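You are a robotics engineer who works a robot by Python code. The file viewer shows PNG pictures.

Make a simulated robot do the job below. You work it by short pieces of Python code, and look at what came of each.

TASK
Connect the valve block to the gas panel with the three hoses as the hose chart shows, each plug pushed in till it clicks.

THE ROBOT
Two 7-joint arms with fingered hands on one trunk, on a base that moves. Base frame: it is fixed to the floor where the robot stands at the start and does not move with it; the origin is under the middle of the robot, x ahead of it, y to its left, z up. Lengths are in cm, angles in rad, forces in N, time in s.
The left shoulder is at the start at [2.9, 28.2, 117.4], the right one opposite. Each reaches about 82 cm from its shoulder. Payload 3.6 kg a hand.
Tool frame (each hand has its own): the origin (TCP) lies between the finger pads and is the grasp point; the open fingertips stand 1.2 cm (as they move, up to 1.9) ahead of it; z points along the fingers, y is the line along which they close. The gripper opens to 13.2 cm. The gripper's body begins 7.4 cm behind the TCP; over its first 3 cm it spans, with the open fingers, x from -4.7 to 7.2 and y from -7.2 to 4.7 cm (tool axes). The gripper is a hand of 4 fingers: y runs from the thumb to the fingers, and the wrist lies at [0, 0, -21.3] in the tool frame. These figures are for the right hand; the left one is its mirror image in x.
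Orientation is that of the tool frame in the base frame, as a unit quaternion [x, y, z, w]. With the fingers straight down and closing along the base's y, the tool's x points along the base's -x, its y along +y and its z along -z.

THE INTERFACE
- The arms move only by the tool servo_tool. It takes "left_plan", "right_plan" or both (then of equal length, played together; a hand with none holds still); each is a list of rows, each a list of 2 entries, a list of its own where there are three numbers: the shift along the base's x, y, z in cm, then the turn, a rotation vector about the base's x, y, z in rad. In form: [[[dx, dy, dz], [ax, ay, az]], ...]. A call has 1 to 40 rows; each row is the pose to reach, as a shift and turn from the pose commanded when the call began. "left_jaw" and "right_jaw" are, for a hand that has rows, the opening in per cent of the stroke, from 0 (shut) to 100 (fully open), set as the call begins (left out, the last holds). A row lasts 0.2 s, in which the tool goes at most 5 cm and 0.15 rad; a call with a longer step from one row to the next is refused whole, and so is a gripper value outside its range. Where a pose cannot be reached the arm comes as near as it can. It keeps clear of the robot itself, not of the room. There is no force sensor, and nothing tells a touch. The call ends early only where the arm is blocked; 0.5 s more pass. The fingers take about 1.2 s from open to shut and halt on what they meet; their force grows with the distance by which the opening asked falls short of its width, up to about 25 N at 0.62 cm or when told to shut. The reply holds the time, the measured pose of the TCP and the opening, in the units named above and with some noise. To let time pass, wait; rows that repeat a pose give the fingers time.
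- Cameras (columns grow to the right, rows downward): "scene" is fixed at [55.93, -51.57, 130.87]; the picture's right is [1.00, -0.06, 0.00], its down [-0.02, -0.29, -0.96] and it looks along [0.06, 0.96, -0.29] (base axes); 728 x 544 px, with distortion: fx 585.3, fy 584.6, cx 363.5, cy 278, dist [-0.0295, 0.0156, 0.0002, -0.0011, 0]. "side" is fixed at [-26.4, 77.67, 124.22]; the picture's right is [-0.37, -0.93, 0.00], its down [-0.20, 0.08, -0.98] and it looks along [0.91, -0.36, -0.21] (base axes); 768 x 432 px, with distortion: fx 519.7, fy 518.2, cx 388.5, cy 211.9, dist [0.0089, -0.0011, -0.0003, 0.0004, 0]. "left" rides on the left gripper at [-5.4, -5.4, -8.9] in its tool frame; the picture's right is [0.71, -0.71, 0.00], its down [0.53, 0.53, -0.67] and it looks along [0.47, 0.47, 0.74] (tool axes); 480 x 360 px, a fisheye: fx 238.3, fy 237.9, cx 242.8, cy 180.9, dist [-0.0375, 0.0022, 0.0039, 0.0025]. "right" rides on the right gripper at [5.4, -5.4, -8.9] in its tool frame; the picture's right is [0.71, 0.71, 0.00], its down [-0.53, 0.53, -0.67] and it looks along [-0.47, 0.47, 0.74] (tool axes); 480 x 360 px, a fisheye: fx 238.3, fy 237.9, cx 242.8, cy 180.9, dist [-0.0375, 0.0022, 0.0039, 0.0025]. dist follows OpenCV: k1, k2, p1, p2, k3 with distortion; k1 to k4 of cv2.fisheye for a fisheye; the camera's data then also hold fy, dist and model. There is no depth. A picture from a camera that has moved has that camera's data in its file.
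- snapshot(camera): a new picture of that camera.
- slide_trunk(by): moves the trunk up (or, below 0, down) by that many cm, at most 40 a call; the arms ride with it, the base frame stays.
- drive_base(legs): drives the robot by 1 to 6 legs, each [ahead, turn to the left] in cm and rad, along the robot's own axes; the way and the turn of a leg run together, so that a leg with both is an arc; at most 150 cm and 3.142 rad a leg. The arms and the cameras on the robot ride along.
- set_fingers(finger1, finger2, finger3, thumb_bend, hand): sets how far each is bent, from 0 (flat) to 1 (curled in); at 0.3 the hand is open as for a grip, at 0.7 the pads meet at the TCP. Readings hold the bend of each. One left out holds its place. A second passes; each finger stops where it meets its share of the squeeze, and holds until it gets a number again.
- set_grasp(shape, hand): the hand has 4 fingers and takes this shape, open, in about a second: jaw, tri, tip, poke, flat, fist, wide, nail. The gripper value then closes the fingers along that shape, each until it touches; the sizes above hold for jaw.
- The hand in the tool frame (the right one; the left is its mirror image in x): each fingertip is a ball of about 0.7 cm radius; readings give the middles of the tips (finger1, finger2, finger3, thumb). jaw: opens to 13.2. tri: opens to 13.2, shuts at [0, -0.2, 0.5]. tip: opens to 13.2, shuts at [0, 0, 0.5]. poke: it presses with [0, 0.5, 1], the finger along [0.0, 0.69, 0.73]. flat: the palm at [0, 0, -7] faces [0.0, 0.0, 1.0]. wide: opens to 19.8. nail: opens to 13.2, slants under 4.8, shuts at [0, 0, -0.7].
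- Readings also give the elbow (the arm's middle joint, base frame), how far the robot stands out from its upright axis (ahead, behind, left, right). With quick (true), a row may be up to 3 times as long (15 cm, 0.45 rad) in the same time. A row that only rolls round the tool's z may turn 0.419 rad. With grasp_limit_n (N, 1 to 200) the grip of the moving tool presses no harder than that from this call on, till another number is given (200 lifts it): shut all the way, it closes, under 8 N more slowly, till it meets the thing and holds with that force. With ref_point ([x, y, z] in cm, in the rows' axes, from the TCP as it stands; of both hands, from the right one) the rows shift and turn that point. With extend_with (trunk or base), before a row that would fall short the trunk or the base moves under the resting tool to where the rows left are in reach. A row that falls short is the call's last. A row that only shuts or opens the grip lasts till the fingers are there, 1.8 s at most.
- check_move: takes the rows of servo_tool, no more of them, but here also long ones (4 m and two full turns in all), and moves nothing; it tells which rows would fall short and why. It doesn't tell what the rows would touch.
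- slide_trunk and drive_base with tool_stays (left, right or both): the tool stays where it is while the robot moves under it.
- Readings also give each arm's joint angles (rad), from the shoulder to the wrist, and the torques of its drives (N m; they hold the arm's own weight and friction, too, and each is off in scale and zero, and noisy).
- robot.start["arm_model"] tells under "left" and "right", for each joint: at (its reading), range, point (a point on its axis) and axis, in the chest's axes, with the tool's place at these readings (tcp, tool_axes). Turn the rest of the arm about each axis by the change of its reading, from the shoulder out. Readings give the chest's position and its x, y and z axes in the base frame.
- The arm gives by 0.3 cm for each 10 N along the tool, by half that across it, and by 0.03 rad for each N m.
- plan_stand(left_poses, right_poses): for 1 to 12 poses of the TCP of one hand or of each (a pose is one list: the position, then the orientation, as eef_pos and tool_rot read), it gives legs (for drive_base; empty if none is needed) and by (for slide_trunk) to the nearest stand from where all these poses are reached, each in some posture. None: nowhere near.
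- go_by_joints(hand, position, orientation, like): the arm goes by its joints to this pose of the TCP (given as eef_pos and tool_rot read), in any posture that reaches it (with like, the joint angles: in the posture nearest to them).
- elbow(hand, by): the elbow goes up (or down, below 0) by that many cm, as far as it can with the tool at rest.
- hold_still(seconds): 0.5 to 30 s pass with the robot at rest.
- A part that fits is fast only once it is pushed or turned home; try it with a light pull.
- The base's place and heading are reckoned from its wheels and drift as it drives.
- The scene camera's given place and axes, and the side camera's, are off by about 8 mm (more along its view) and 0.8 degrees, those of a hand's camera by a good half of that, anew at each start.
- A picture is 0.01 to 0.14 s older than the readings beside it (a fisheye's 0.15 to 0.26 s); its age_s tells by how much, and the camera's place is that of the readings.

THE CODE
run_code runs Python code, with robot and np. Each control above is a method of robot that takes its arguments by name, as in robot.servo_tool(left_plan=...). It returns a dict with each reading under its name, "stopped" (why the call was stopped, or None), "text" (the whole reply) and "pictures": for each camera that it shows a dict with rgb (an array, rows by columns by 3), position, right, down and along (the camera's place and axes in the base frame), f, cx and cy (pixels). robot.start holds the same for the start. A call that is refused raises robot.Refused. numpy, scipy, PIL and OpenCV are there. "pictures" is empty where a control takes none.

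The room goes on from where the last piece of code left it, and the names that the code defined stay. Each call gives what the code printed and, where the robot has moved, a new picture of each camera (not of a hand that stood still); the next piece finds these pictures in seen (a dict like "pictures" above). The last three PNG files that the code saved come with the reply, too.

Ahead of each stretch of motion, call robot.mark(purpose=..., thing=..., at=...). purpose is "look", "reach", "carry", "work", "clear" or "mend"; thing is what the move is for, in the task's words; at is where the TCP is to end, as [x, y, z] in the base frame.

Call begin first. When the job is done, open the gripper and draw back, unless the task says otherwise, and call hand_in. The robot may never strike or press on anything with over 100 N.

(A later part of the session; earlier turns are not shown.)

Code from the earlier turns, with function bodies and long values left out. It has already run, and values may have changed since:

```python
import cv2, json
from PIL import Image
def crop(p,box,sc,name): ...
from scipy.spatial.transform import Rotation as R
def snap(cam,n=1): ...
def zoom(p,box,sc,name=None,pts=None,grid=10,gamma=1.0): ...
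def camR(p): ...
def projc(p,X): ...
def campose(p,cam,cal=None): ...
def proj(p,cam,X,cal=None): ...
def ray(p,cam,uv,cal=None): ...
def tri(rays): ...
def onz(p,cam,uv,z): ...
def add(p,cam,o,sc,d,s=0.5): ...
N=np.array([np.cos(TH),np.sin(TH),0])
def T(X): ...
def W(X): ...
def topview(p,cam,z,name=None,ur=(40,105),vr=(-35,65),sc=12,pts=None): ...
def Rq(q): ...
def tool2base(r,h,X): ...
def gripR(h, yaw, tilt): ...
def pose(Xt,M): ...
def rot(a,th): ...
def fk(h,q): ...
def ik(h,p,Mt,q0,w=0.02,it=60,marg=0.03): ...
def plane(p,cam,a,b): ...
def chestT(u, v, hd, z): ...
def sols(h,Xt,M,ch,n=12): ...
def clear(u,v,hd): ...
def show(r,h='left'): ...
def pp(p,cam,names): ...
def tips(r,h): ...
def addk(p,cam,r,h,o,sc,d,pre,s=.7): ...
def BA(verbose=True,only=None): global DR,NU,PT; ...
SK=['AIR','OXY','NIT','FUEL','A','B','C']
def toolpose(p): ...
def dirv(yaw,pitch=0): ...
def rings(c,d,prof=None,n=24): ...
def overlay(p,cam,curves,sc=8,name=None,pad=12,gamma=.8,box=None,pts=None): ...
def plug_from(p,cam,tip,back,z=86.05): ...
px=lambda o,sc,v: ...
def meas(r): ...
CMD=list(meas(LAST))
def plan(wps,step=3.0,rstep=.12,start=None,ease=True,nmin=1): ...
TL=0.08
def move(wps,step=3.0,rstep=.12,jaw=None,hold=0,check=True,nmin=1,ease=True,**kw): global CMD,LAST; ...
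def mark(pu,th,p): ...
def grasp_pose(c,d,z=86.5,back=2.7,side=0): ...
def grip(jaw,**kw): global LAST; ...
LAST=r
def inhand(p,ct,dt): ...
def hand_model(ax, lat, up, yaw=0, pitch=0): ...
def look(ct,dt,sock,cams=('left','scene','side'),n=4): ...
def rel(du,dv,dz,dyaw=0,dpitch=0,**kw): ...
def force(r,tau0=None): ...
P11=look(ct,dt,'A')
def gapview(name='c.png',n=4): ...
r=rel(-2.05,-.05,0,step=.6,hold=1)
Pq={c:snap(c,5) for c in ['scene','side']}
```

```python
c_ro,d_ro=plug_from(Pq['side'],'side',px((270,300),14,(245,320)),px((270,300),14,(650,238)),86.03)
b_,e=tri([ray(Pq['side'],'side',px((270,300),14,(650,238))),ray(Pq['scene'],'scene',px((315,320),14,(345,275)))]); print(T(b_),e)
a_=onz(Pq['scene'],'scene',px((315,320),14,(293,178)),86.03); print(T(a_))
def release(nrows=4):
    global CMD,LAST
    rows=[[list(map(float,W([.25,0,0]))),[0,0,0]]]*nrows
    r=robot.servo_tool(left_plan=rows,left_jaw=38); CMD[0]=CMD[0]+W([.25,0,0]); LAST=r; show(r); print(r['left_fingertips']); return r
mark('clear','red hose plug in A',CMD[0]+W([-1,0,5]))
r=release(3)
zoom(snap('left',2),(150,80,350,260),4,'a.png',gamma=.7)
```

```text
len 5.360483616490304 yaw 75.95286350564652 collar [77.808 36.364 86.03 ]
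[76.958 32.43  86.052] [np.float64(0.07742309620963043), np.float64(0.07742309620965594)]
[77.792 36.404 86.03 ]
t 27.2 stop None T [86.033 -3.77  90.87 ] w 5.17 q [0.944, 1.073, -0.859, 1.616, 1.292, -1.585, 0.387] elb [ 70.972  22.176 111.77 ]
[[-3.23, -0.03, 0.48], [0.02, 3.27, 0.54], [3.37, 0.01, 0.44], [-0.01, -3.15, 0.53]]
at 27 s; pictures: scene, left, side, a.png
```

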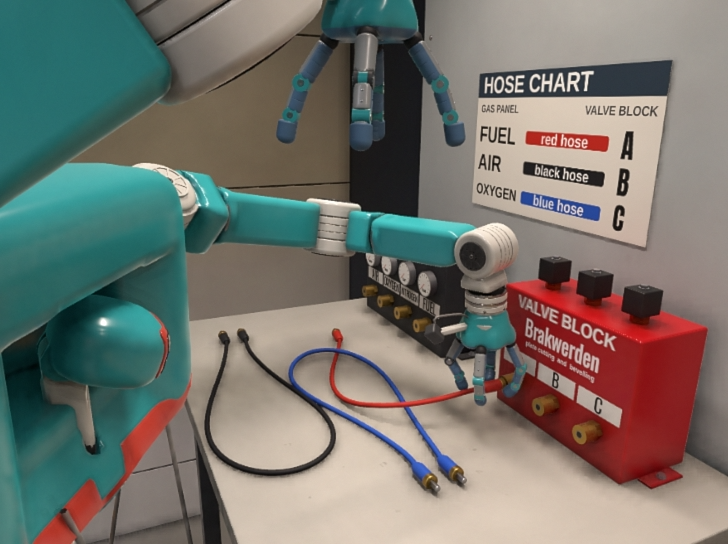

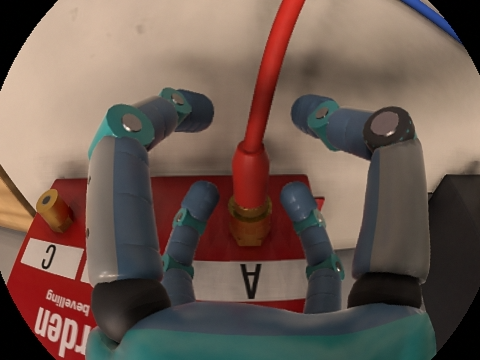

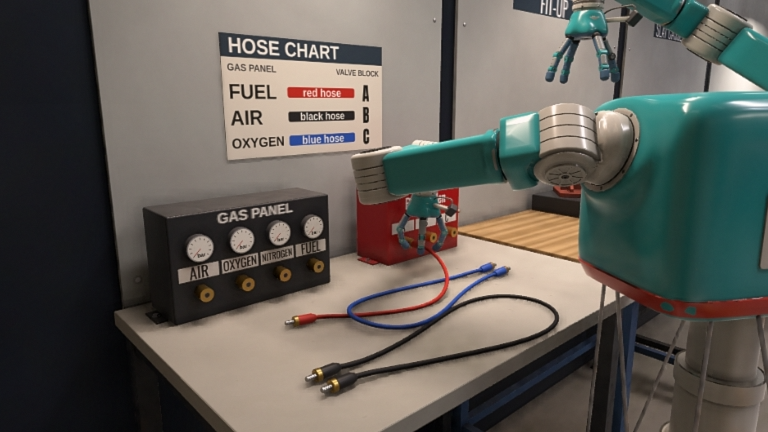

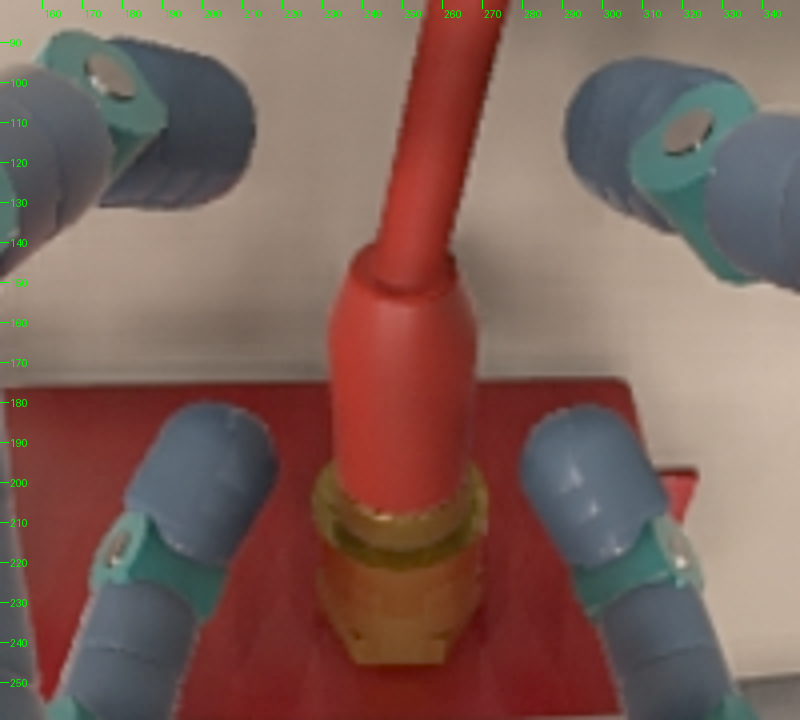

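```python
c_ro=W([77.8,36.38,86.03]); d_ro=dirv(np.radians(77))
g,Mg=grasp_pose(c_ro,d_ro,z=86.55,back=2.7)
mark('reach','second red hose plug',g)
p0=CMD[0]
r=move([(p0+W([-.5,0,3.5]),CMD[1]),(W([81.5,3,97.5]),gripR('left',np.radians(10),TL)),(W([77.5,26,96]),gripR('left',np.radians(65),TL)),(g+[0,0,3.2],Mg)],step=3.5,rstep=.13,hold=1)
Pq={c:snap(c,4) for c in ['left']}
overlay(Pq['left'],'left',rings(c_ro,d_ro),6,'a.png',box=[160,60,340,230])
print(T(toolpose(Pq['left'])[0]))
```

```text
t 30.8 stop None T [77.206 33.498 89.6  ] w 5.12 q [0.237, 2.075, -0.99, 1.847, 1.899, -0.801, 1.012] elb [ 56.083  37.347 130.38 ]
17 rows; err [ 0.023 -0.212 -0.15 ] [-1.166  4.623 -1.563]
box [160, 60, 340, 230] sc 6
[77.071 33.494 89.628]
at 31 s; pictures: scene, left, side, a.png
```

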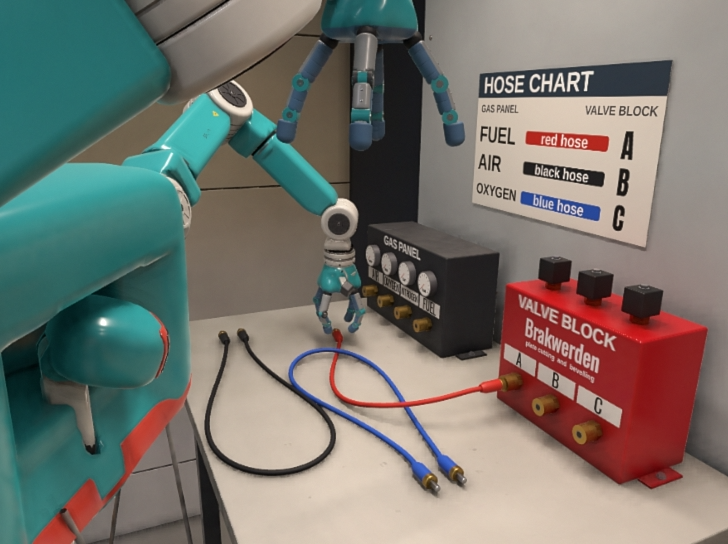

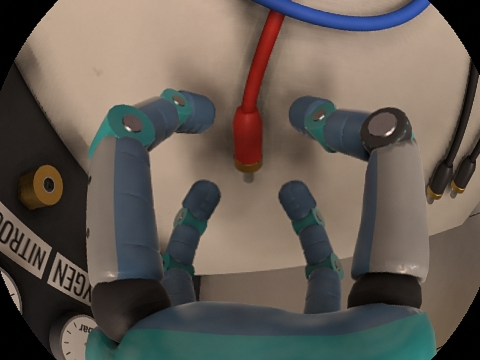

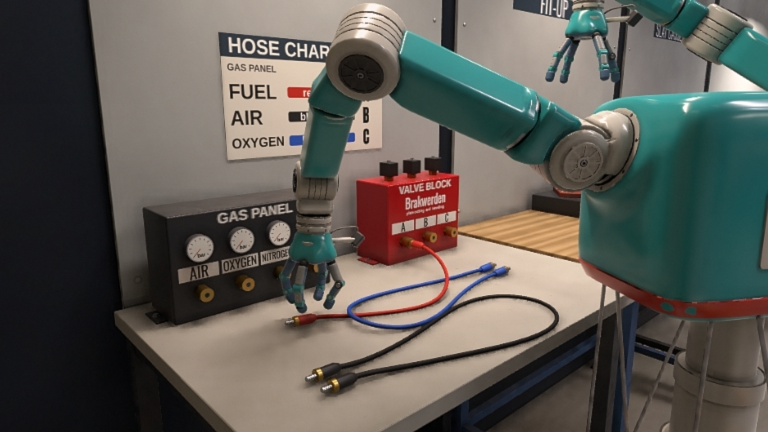

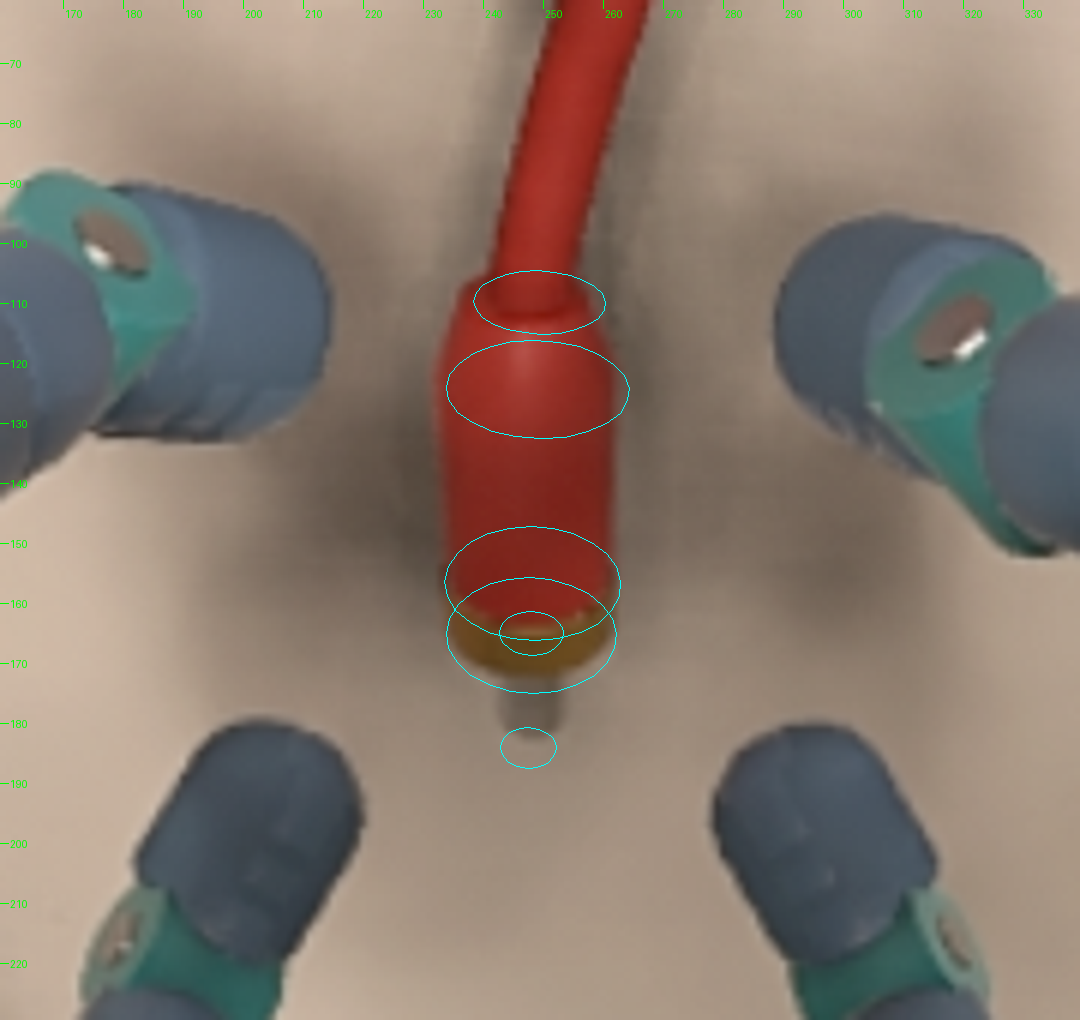

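```python
def grip(n=5):
    global LAST
    r=robot.servo_tool(left_plan=[[[0,0,0],[0,0,0]]]*n,left_jaw=0); LAST=r; show(r); print(r['left_fingertips'],r['left_bend']); return r
g,Mg=grasp_pose(c_ro+W([.05,0,0]),dirv(np.radians(78)),z=86.55,back=2.72)
r=move([(g,Mg)],step=1.5)
r=grip()
zoom(snap('left',3),(180,90,320,240),6,'a.png',gamma=.7)
```

```text
t 32.1 stop None T [77.389 33.676 86.5  ] w 5.12 q [0.216, 1.988, -0.988, 1.805, 1.822, -0.787, 1.068] elb [ 56.952  37.623 128.23 ]
5 rows; err [ 0.113 -0.005 -0.05 ] [-0.117  5.432  0.018]
t 34.3 stop None T [77.382 33.657 86.51 ] w 2.1 q [0.216, 1.988, -0.988, 1.805, 1.822, -0.787, 1.068] elb [ 56.952  37.623 128.23 ]
[[-1.46, -0.05, 0.43], [0.06, 1.83, 0.39], [1.75, 0.02, 0.4], [-0.02, -1.34, 0.37]] [0.66, 0.64, 0.65, 0.65]
at 35 s; pictures: scene, left, side, a.png
```

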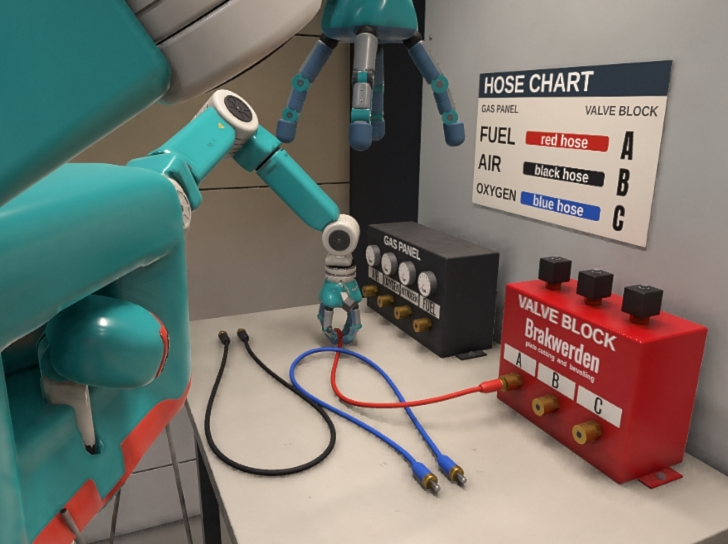

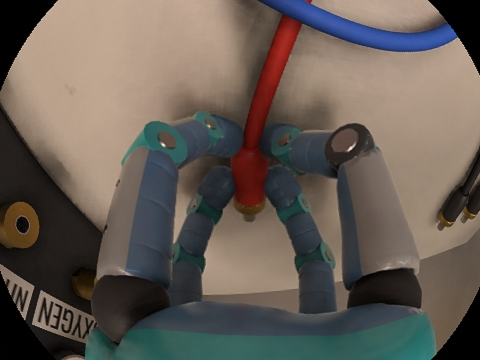

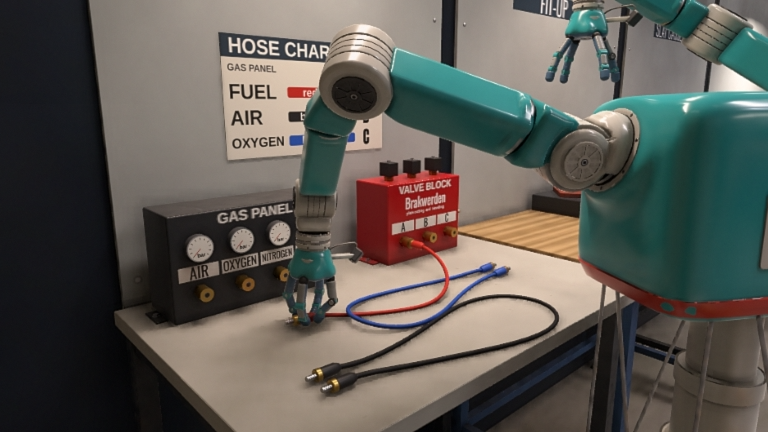

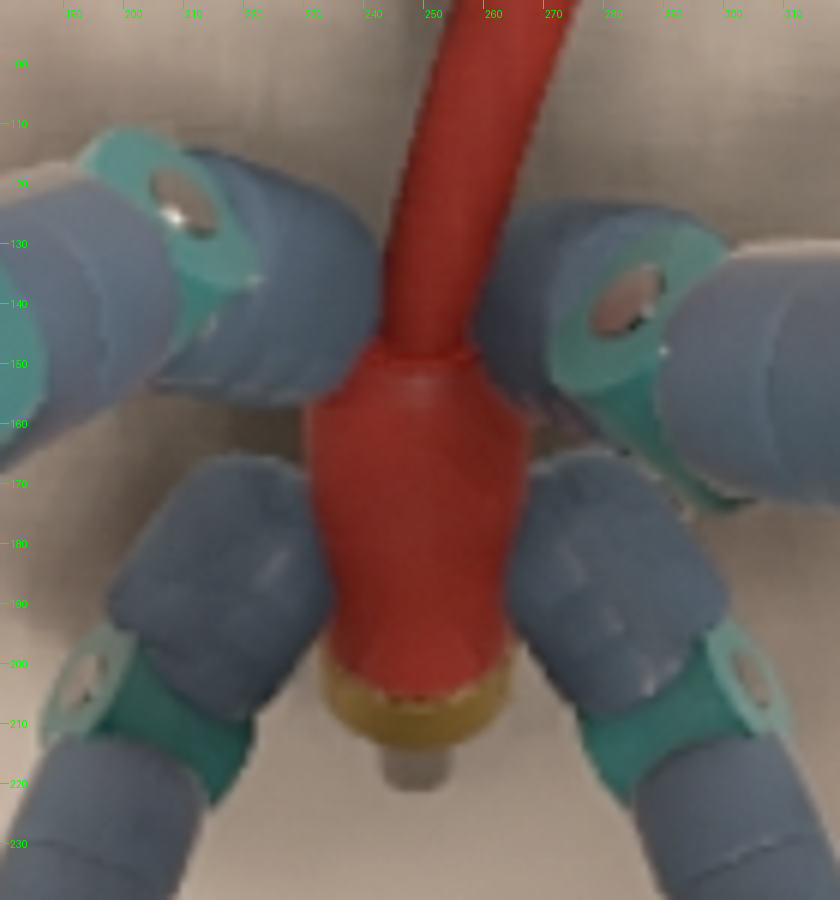

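```python
MI=gripR('left',np.radians(-1),TL)
def pre(sock,u=83.5,dv=.1,dz=.44):
    s=T(PT[sock]); return W([s[0]-89.17+u,s[1]+dv,s[2]+dz])
mark('carry','second red hose plug to FUEL',pre('FUEL'))
r=move([(g+W([0,-.3,2.8]),gripR('left',np.radians(72),TL)),(W([79,27.5,92.3]),gripR('left',np.radians(30),TL)),(pre('FUEL',81.5)+[0,0,.3],MI),(pre('FUEL'),MI)],step=2.0,rstep=.13,hold=2)
ct,dt=hand_model(2.75,-0.1,-.42,1,0)
def look(ct,dt,sock,cams=('left','scene','side'),n=4):
    P={c:snap(c,n) for c in cams}
    t1,M1=toolpose(P['left']); t2,M2=meas(LAST); t_=(t1+t2)/2; M_=R.from_matrix([M1,M2]).mean().as_matrix()
    c_,d_=t_+M_@ct,M_@dt
    print('tcp',T(t1),T(t2),'tip',T(c_+1.7*d_),'dir',T(d_),'socket',T(PT[sock]))
    so=rings(PT[sock],N,[(0,.42),(0.08,1.25)])
    overlay(P['left'],'left',rings(t1+M1@ct,M1@dt)+so,7,'a.png',pad=20)
    cur=rings(c_,d_)+so
    a=overlay(P['scene'],'scene',cur,14,None,pad=10); b=overlay(P['side'],'side',cur,14,None,pad=10)
    im=Image.new('RGB',(a.width+b.width,max(a.height,b.height))); im.paste(a,(0,0)); im.paste(b,(a.width,0)); im.save('b.png')
    zoom(P['left'],(222,190,280,255),14,'c.png',gamma=.6)
    return P
PROF=[(1.7,.3),(0,.35),(0,.93),(-.75,.93),(-3.2,.87),(-4.15,.6)]
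Pq=look(ct,dt,'FUEL'); print(r['left_fingertips'],force(r))
```

```text
t 38.3 stop None T [83.723 23.196 90.89 ] w 2.1 q [0.412, 1.812, -0.785, 1.778, 1.693, -1.079, -0.103] elb [ 59.812  37.314 124.37 ]
17 rows; err [ 0.238 -0.08  -0.043] [ 3.045  4.66  -2.996]
tcp [83.8   23.178 90.838] [83.723 23.196 90.89 ] tip [88.207 23.027 90.425] dir [ 1.    -0.003 -0.004] socket [89.156 23.175 90.493]
box [210, 112, 290, 264] sc 7
box [373, 308, 429, 344] sc 14
box [303, 250, 351, 287] sc 14
[[-1.4, -0.02, 0.49], [0.06, 1.83, 0.39], [1.75, 0.02, 0.4], [-0.02, -1.34, 0.37]] [0.381 0.377]
at 38 s; pictures: scene, left, side, a.png, b.png, c.png
```

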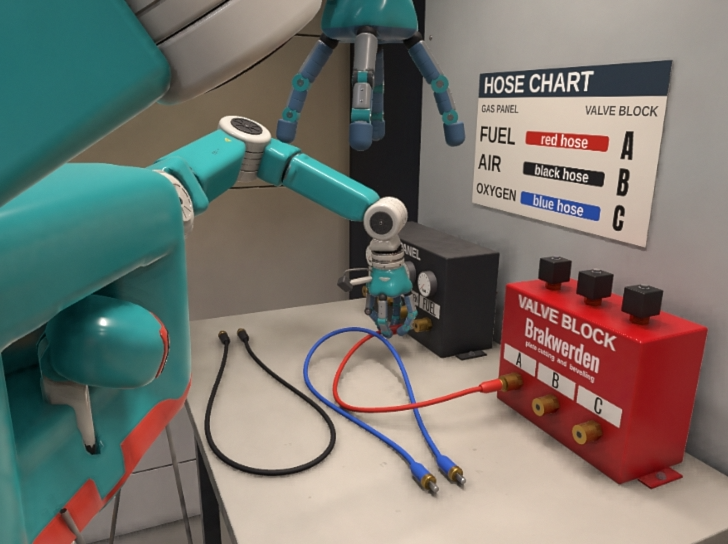

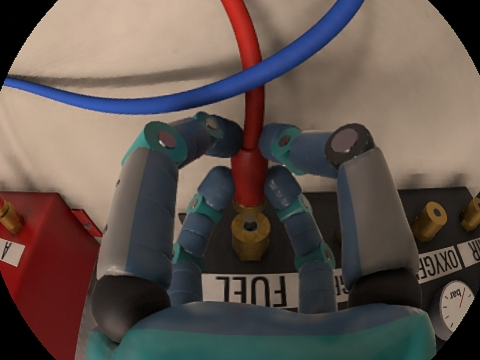

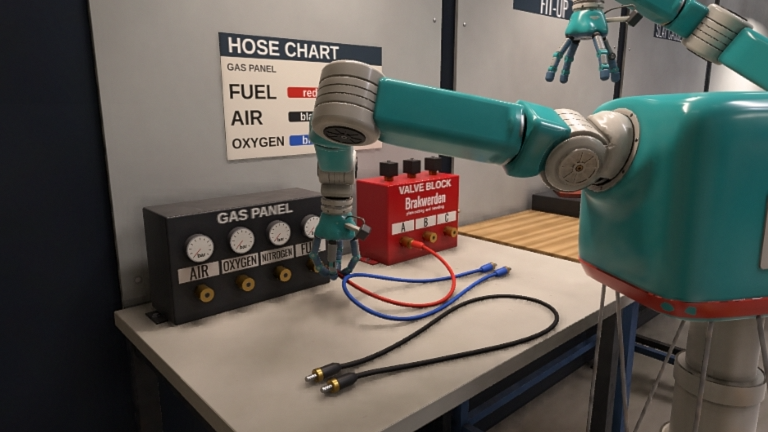

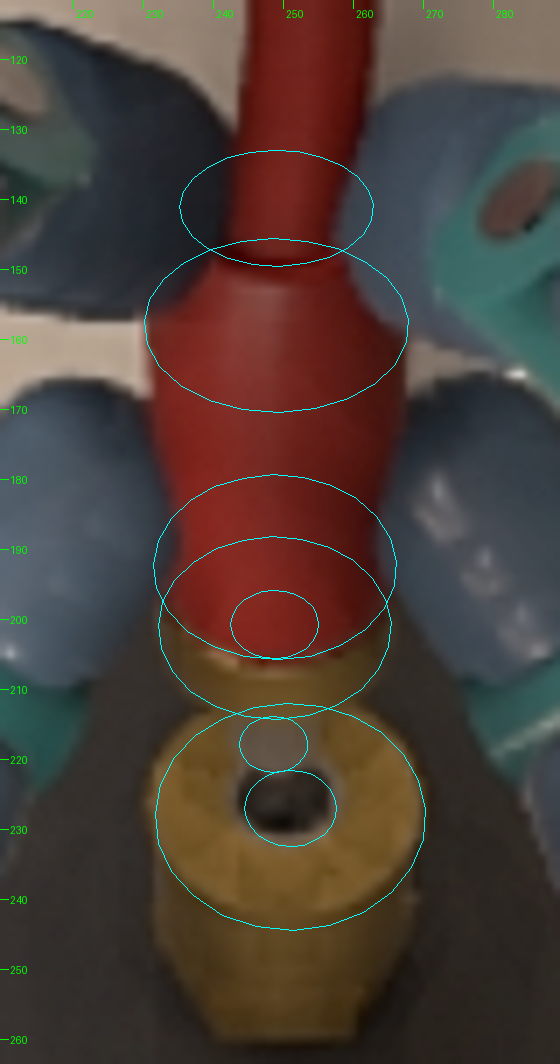

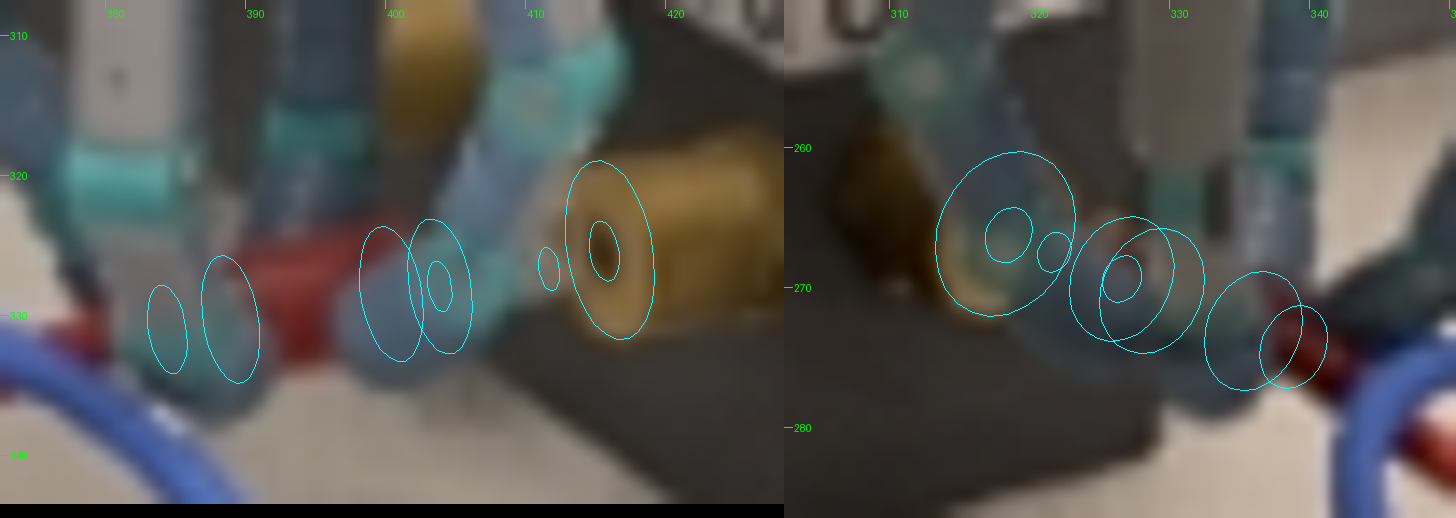

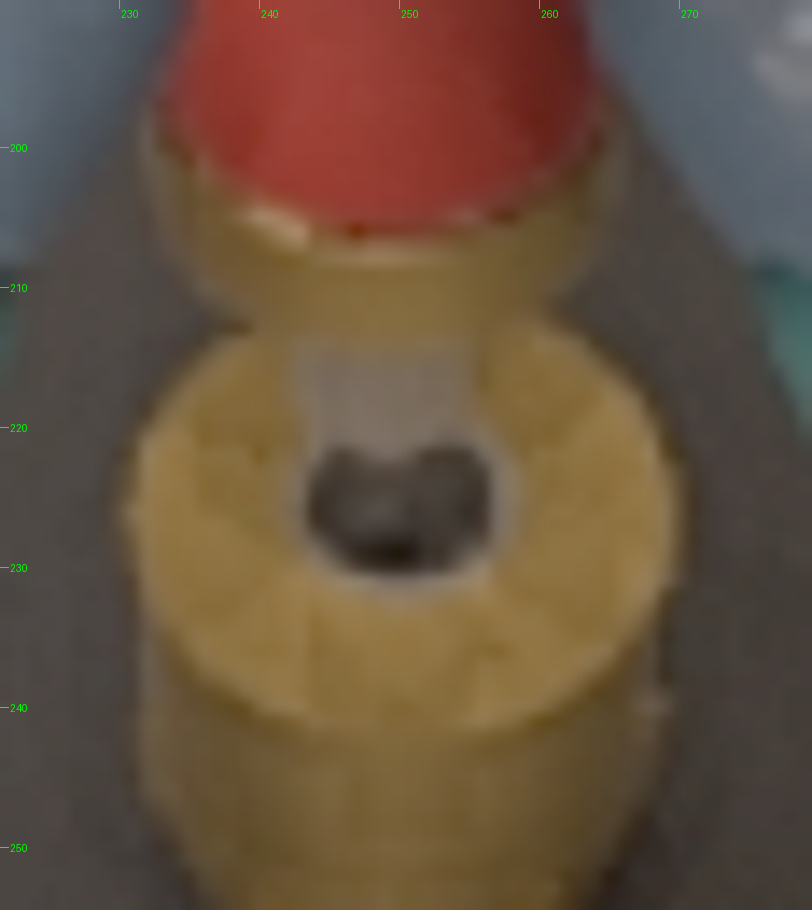

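```python
def gapview(name='c.png',n=4):
    p=snap('left',n); zoom(p,(222,170,280,245),10,name,gamma=.6)
    a=p['rgb'][204:230,245:252].astype(float).mean(1)
    print([(204+i,int(x.sum()/3)) for i,x in enumerate(a)]); return p
mark('work','push red hose plug into FUEL',pre('FUEL',86.3))
p0=CMD[0]
r=move([(p0+W([.6,.06,0]),MI),(p0+W([3.9,.06,0]),MI)],step=.5,hold=1)
print(r['left_fingertips'],force(r)); p=gapview()
```

```text
t 40.6 stop None T [86.227 23.423 90.84 ] w 2.13 q [0.48, 1.703, -0.773, 1.63, 1.67, -1.196, -0.173] elb [ 61.414  36.947 121.21 ]
11 rows; err [-1.159  0.088 -0.093] [ 7.099 23.948 -1.152]
[[-1.53, 0.02, 0.4], [0.06, 1.83, 0.39], [1.61, 0.01, 0.31], [-0.02, -1.34, 0.37]] [27.588  1.237]
[(204, 46), (205, 45), (206, 51), (207, 60), (208, 61), (209, 46), (210, 44), (211, 43), (212, 41), (213, 39), (214, 41), (215, 29), (216, 20), (217, 18), (218, 19), (219, 22), (220, 24), (221, 25), (222, 29), (223, 32), (224, 32), (225, 31), (226, 31), (227, 30), (228, 29), (229, 29)]
at 41 s; pictures: scene, right, left, side, c.png
```

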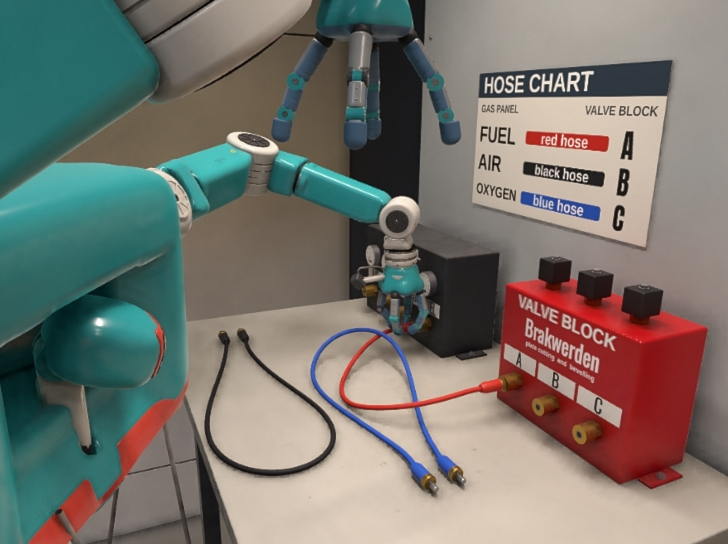

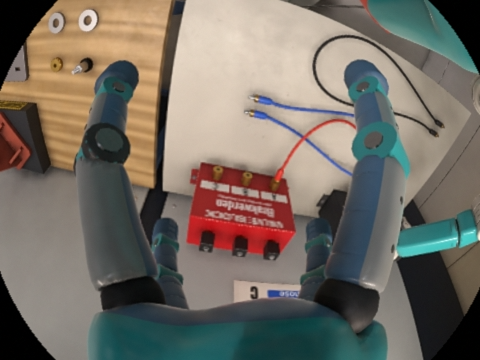

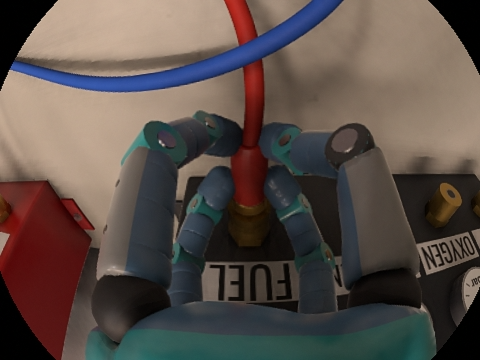

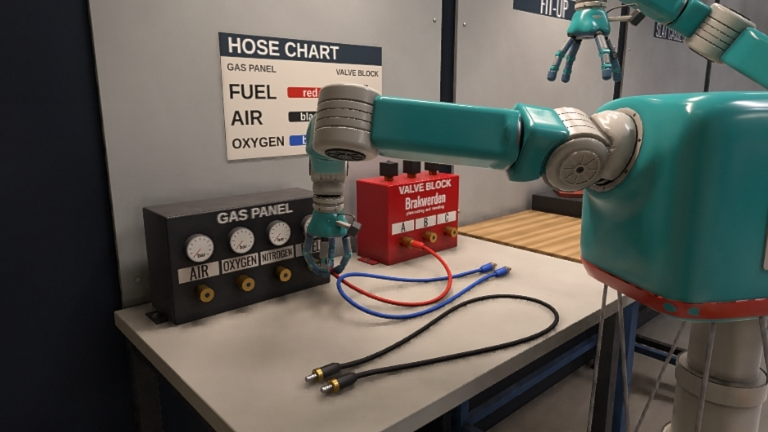

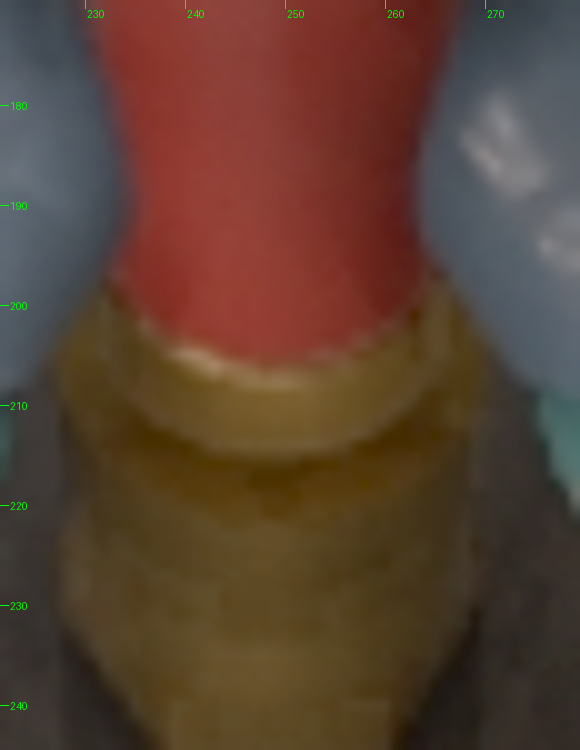

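```python
r=rel(.45,0,0,step=.25,hold=1)
print(r['left_fingertips'],force(r)); p=gapview()
zoom(snap('scene',4),(370,255,450,345),10,'a.png',gamma=.7)
```

```text
t 41.3 stop None T [86.281 23.425 90.84 ] w 2.11 q [0.487, 1.691, -0.773, 1.613, 1.67, -1.211, -0.182] elb [ 61.588  36.84  120.96 ]
3 rows; err [-1.555  0.089 -0.093] [ 7.519 32.198 -3.899]
[[-1.53, 0.02, 0.4], [0.02, 1.66, 0.46], [1.61, -0.06, 0.32], [-0.02, -1.34, 0.37]] [37.854  1.134]
[(204, 46), (205, 49), (206, 54), (207, 52), (208, 48), (209, 44), (210, 43), (211, 41), (212, 40), (213, 39), (214, 41), (215, 25), (216, 16), (217, 17), (218, 19), (219, 20), (220, 23), (221, 26), (222, 29), (223, 31), (224, 31), (225, 30), (226, 30), (227, 28), (228, 27), (229, 27)]
at 41 s; pictures: scene, side, c.png, a.png
```

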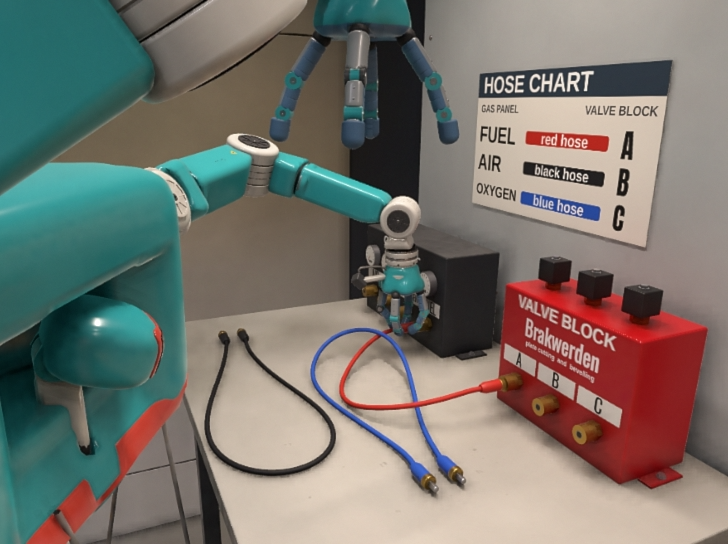

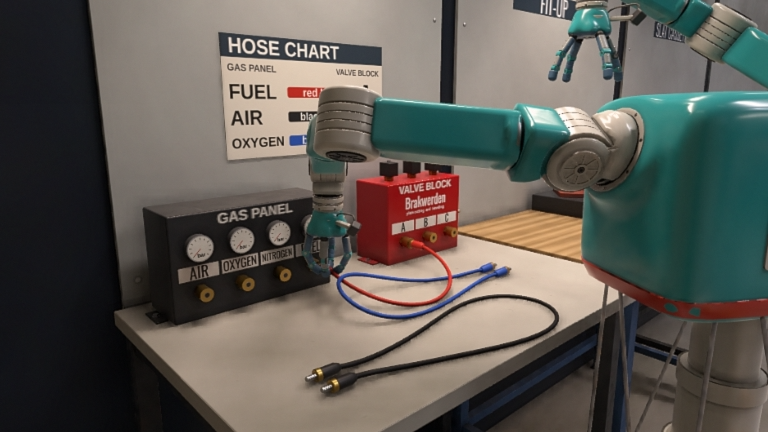

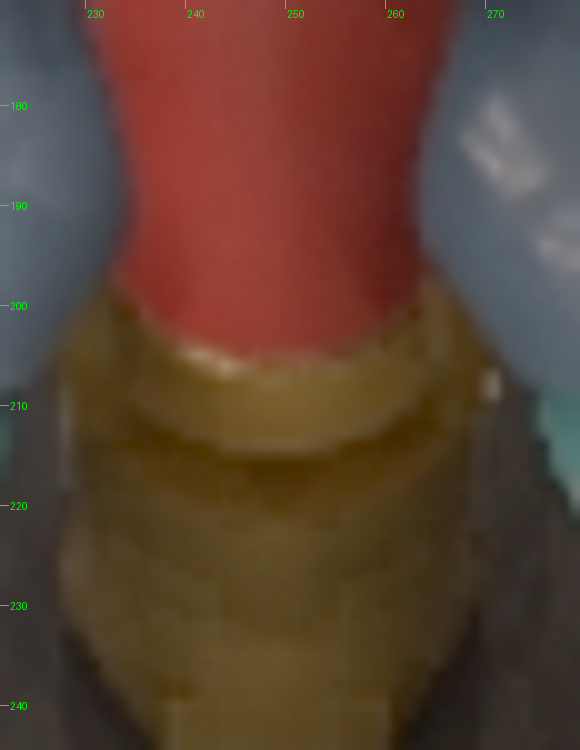

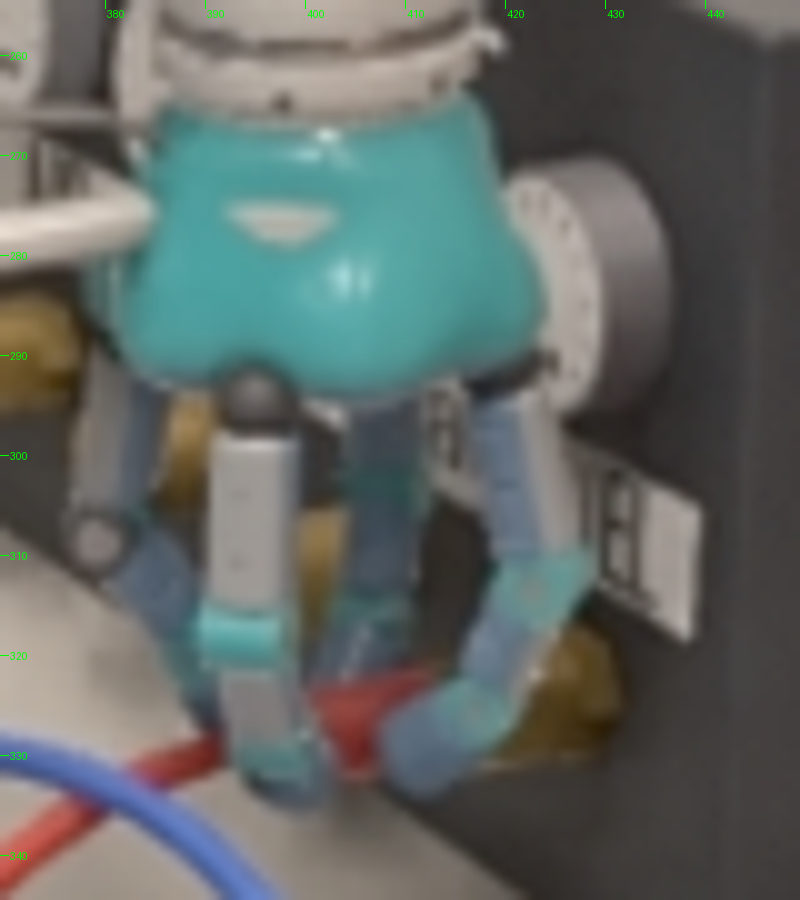

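```python
pushed=p
mark('work','light pull on red hose plug in FUEL',CMD[0]+W([-2.2,0,0]))
r=rel(-2.25,0,0,step=.6,hold=1)
print(r['left_fingertips'],force(r)); p=gapview()
im=Image.new('RGB',(1800,1000))
for i,q in enumerate([P11['left'],pushed,p]):
    g_=cv2.cvtColor(q['rgb'],cv2.COLOR_RGB2GRAY).astype(float); g_=np.clip(g_/np.percentile(g_[200:250,230:270],99)*255,0,255).astype(np.uint8)
    im.paste(zoom(np.dstack([g_]*3),(224,180,274,260),12,None),(600*i,0))
im.save('c.png')
```

```text
t 42.8 stop None T [85.987 23.235 90.95 ] w 2.11 q [0.45, 1.745, -0.768, 1.684, 1.67, -1.141, -0.141] elb [ 60.486  37.002 122.01 ]
7 rows; err [ 0.401 -0.101  0.017] [ 4.169 -1.231 -0.187]
[[-1.44, 0.0, 0.41], [-0.04, 1.81, 0.43], [1.73, -0.01, 0.41], [-0.02, -1.34, 0.37]] [-6.934 -0.776]
[(204, 46), (205, 43), (206, 50), (207, 70), (208, 74), (209, 43), (210, 43), (211, 42), (212, 40), (213, 39), (214, 41), (215, 32), (216, 22), (217, 18), (218, 19), (219, 21), (220, 24), (221, 28), (222, 36), (223, 35), (224, 35), (225, 34), (226, 34), (227, 34), (228, 34), (229, 33)]
at 43 s; pictures: scene, right, side, c.png
```

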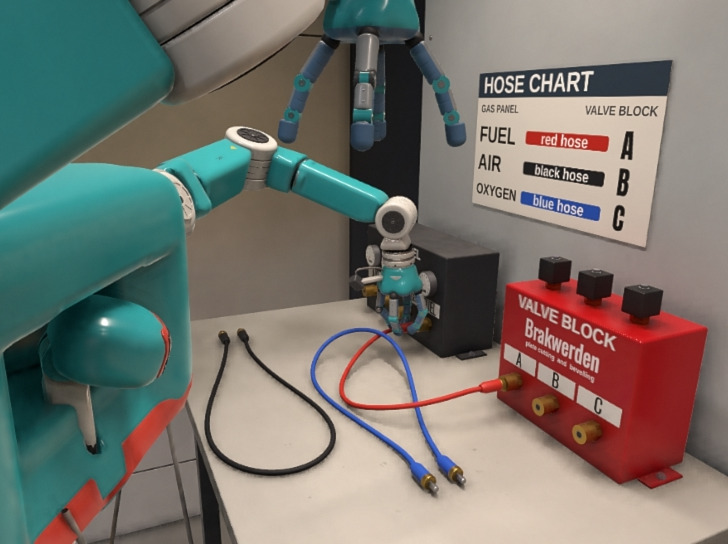

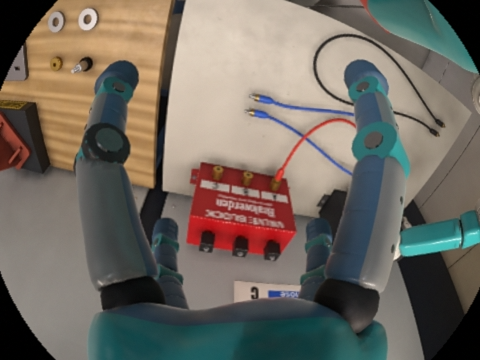

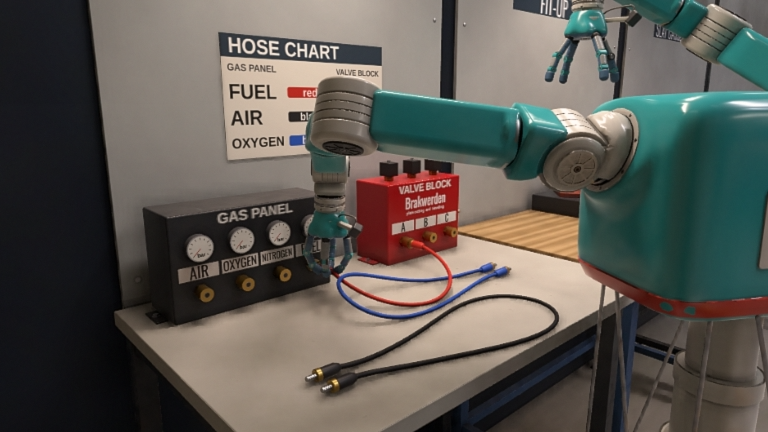

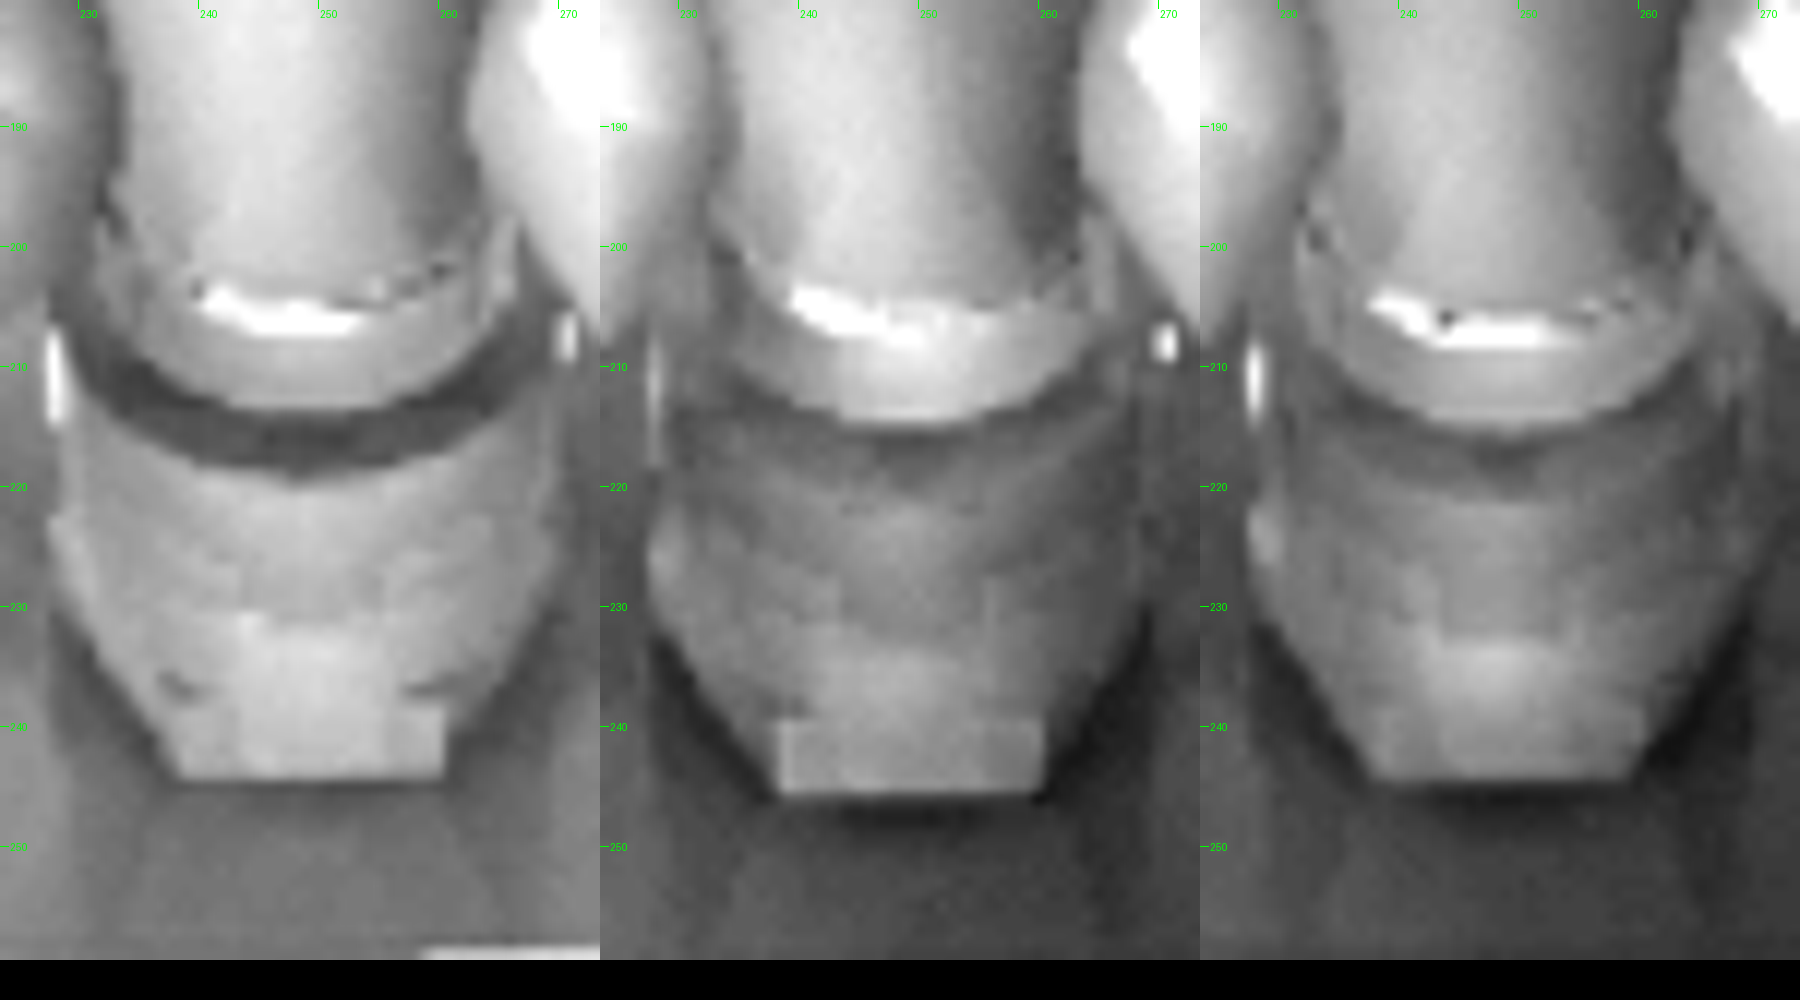

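```python
mark('clear','red hose plug in FUEL',CMD[0]+W([-2,0,5]))
r=release(2)
Pq={c:snap(c,5) for c in ['scene','side','right','left']}
zoom(Pq['scene'],(400,440,480,505),12,'a.png',gamma=.8)
zoom(Pq['right'],(235,85,295,130),14,'b.png',gamma=.8)
zoom(Pq['left'],(180,100,320,260),5,'c.png',gamma=.7)
```

```text
t 43.7 stop None T [85.881 23.21  90.89 ] w 5.12 q [0.454, 1.74, -0.766, 1.679, 1.67, -1.15, -0.145] elb [ 60.68   37.037 121.82 ]
[[-3.16, -0.02, 0.55], [0.02, 3.32, 0.61], [3.3, 0.03, 0.52], [0.0, -3.3, 0.63]]
at 44 s; pictures: scene, left, side, a.png, b.png, c.png
```

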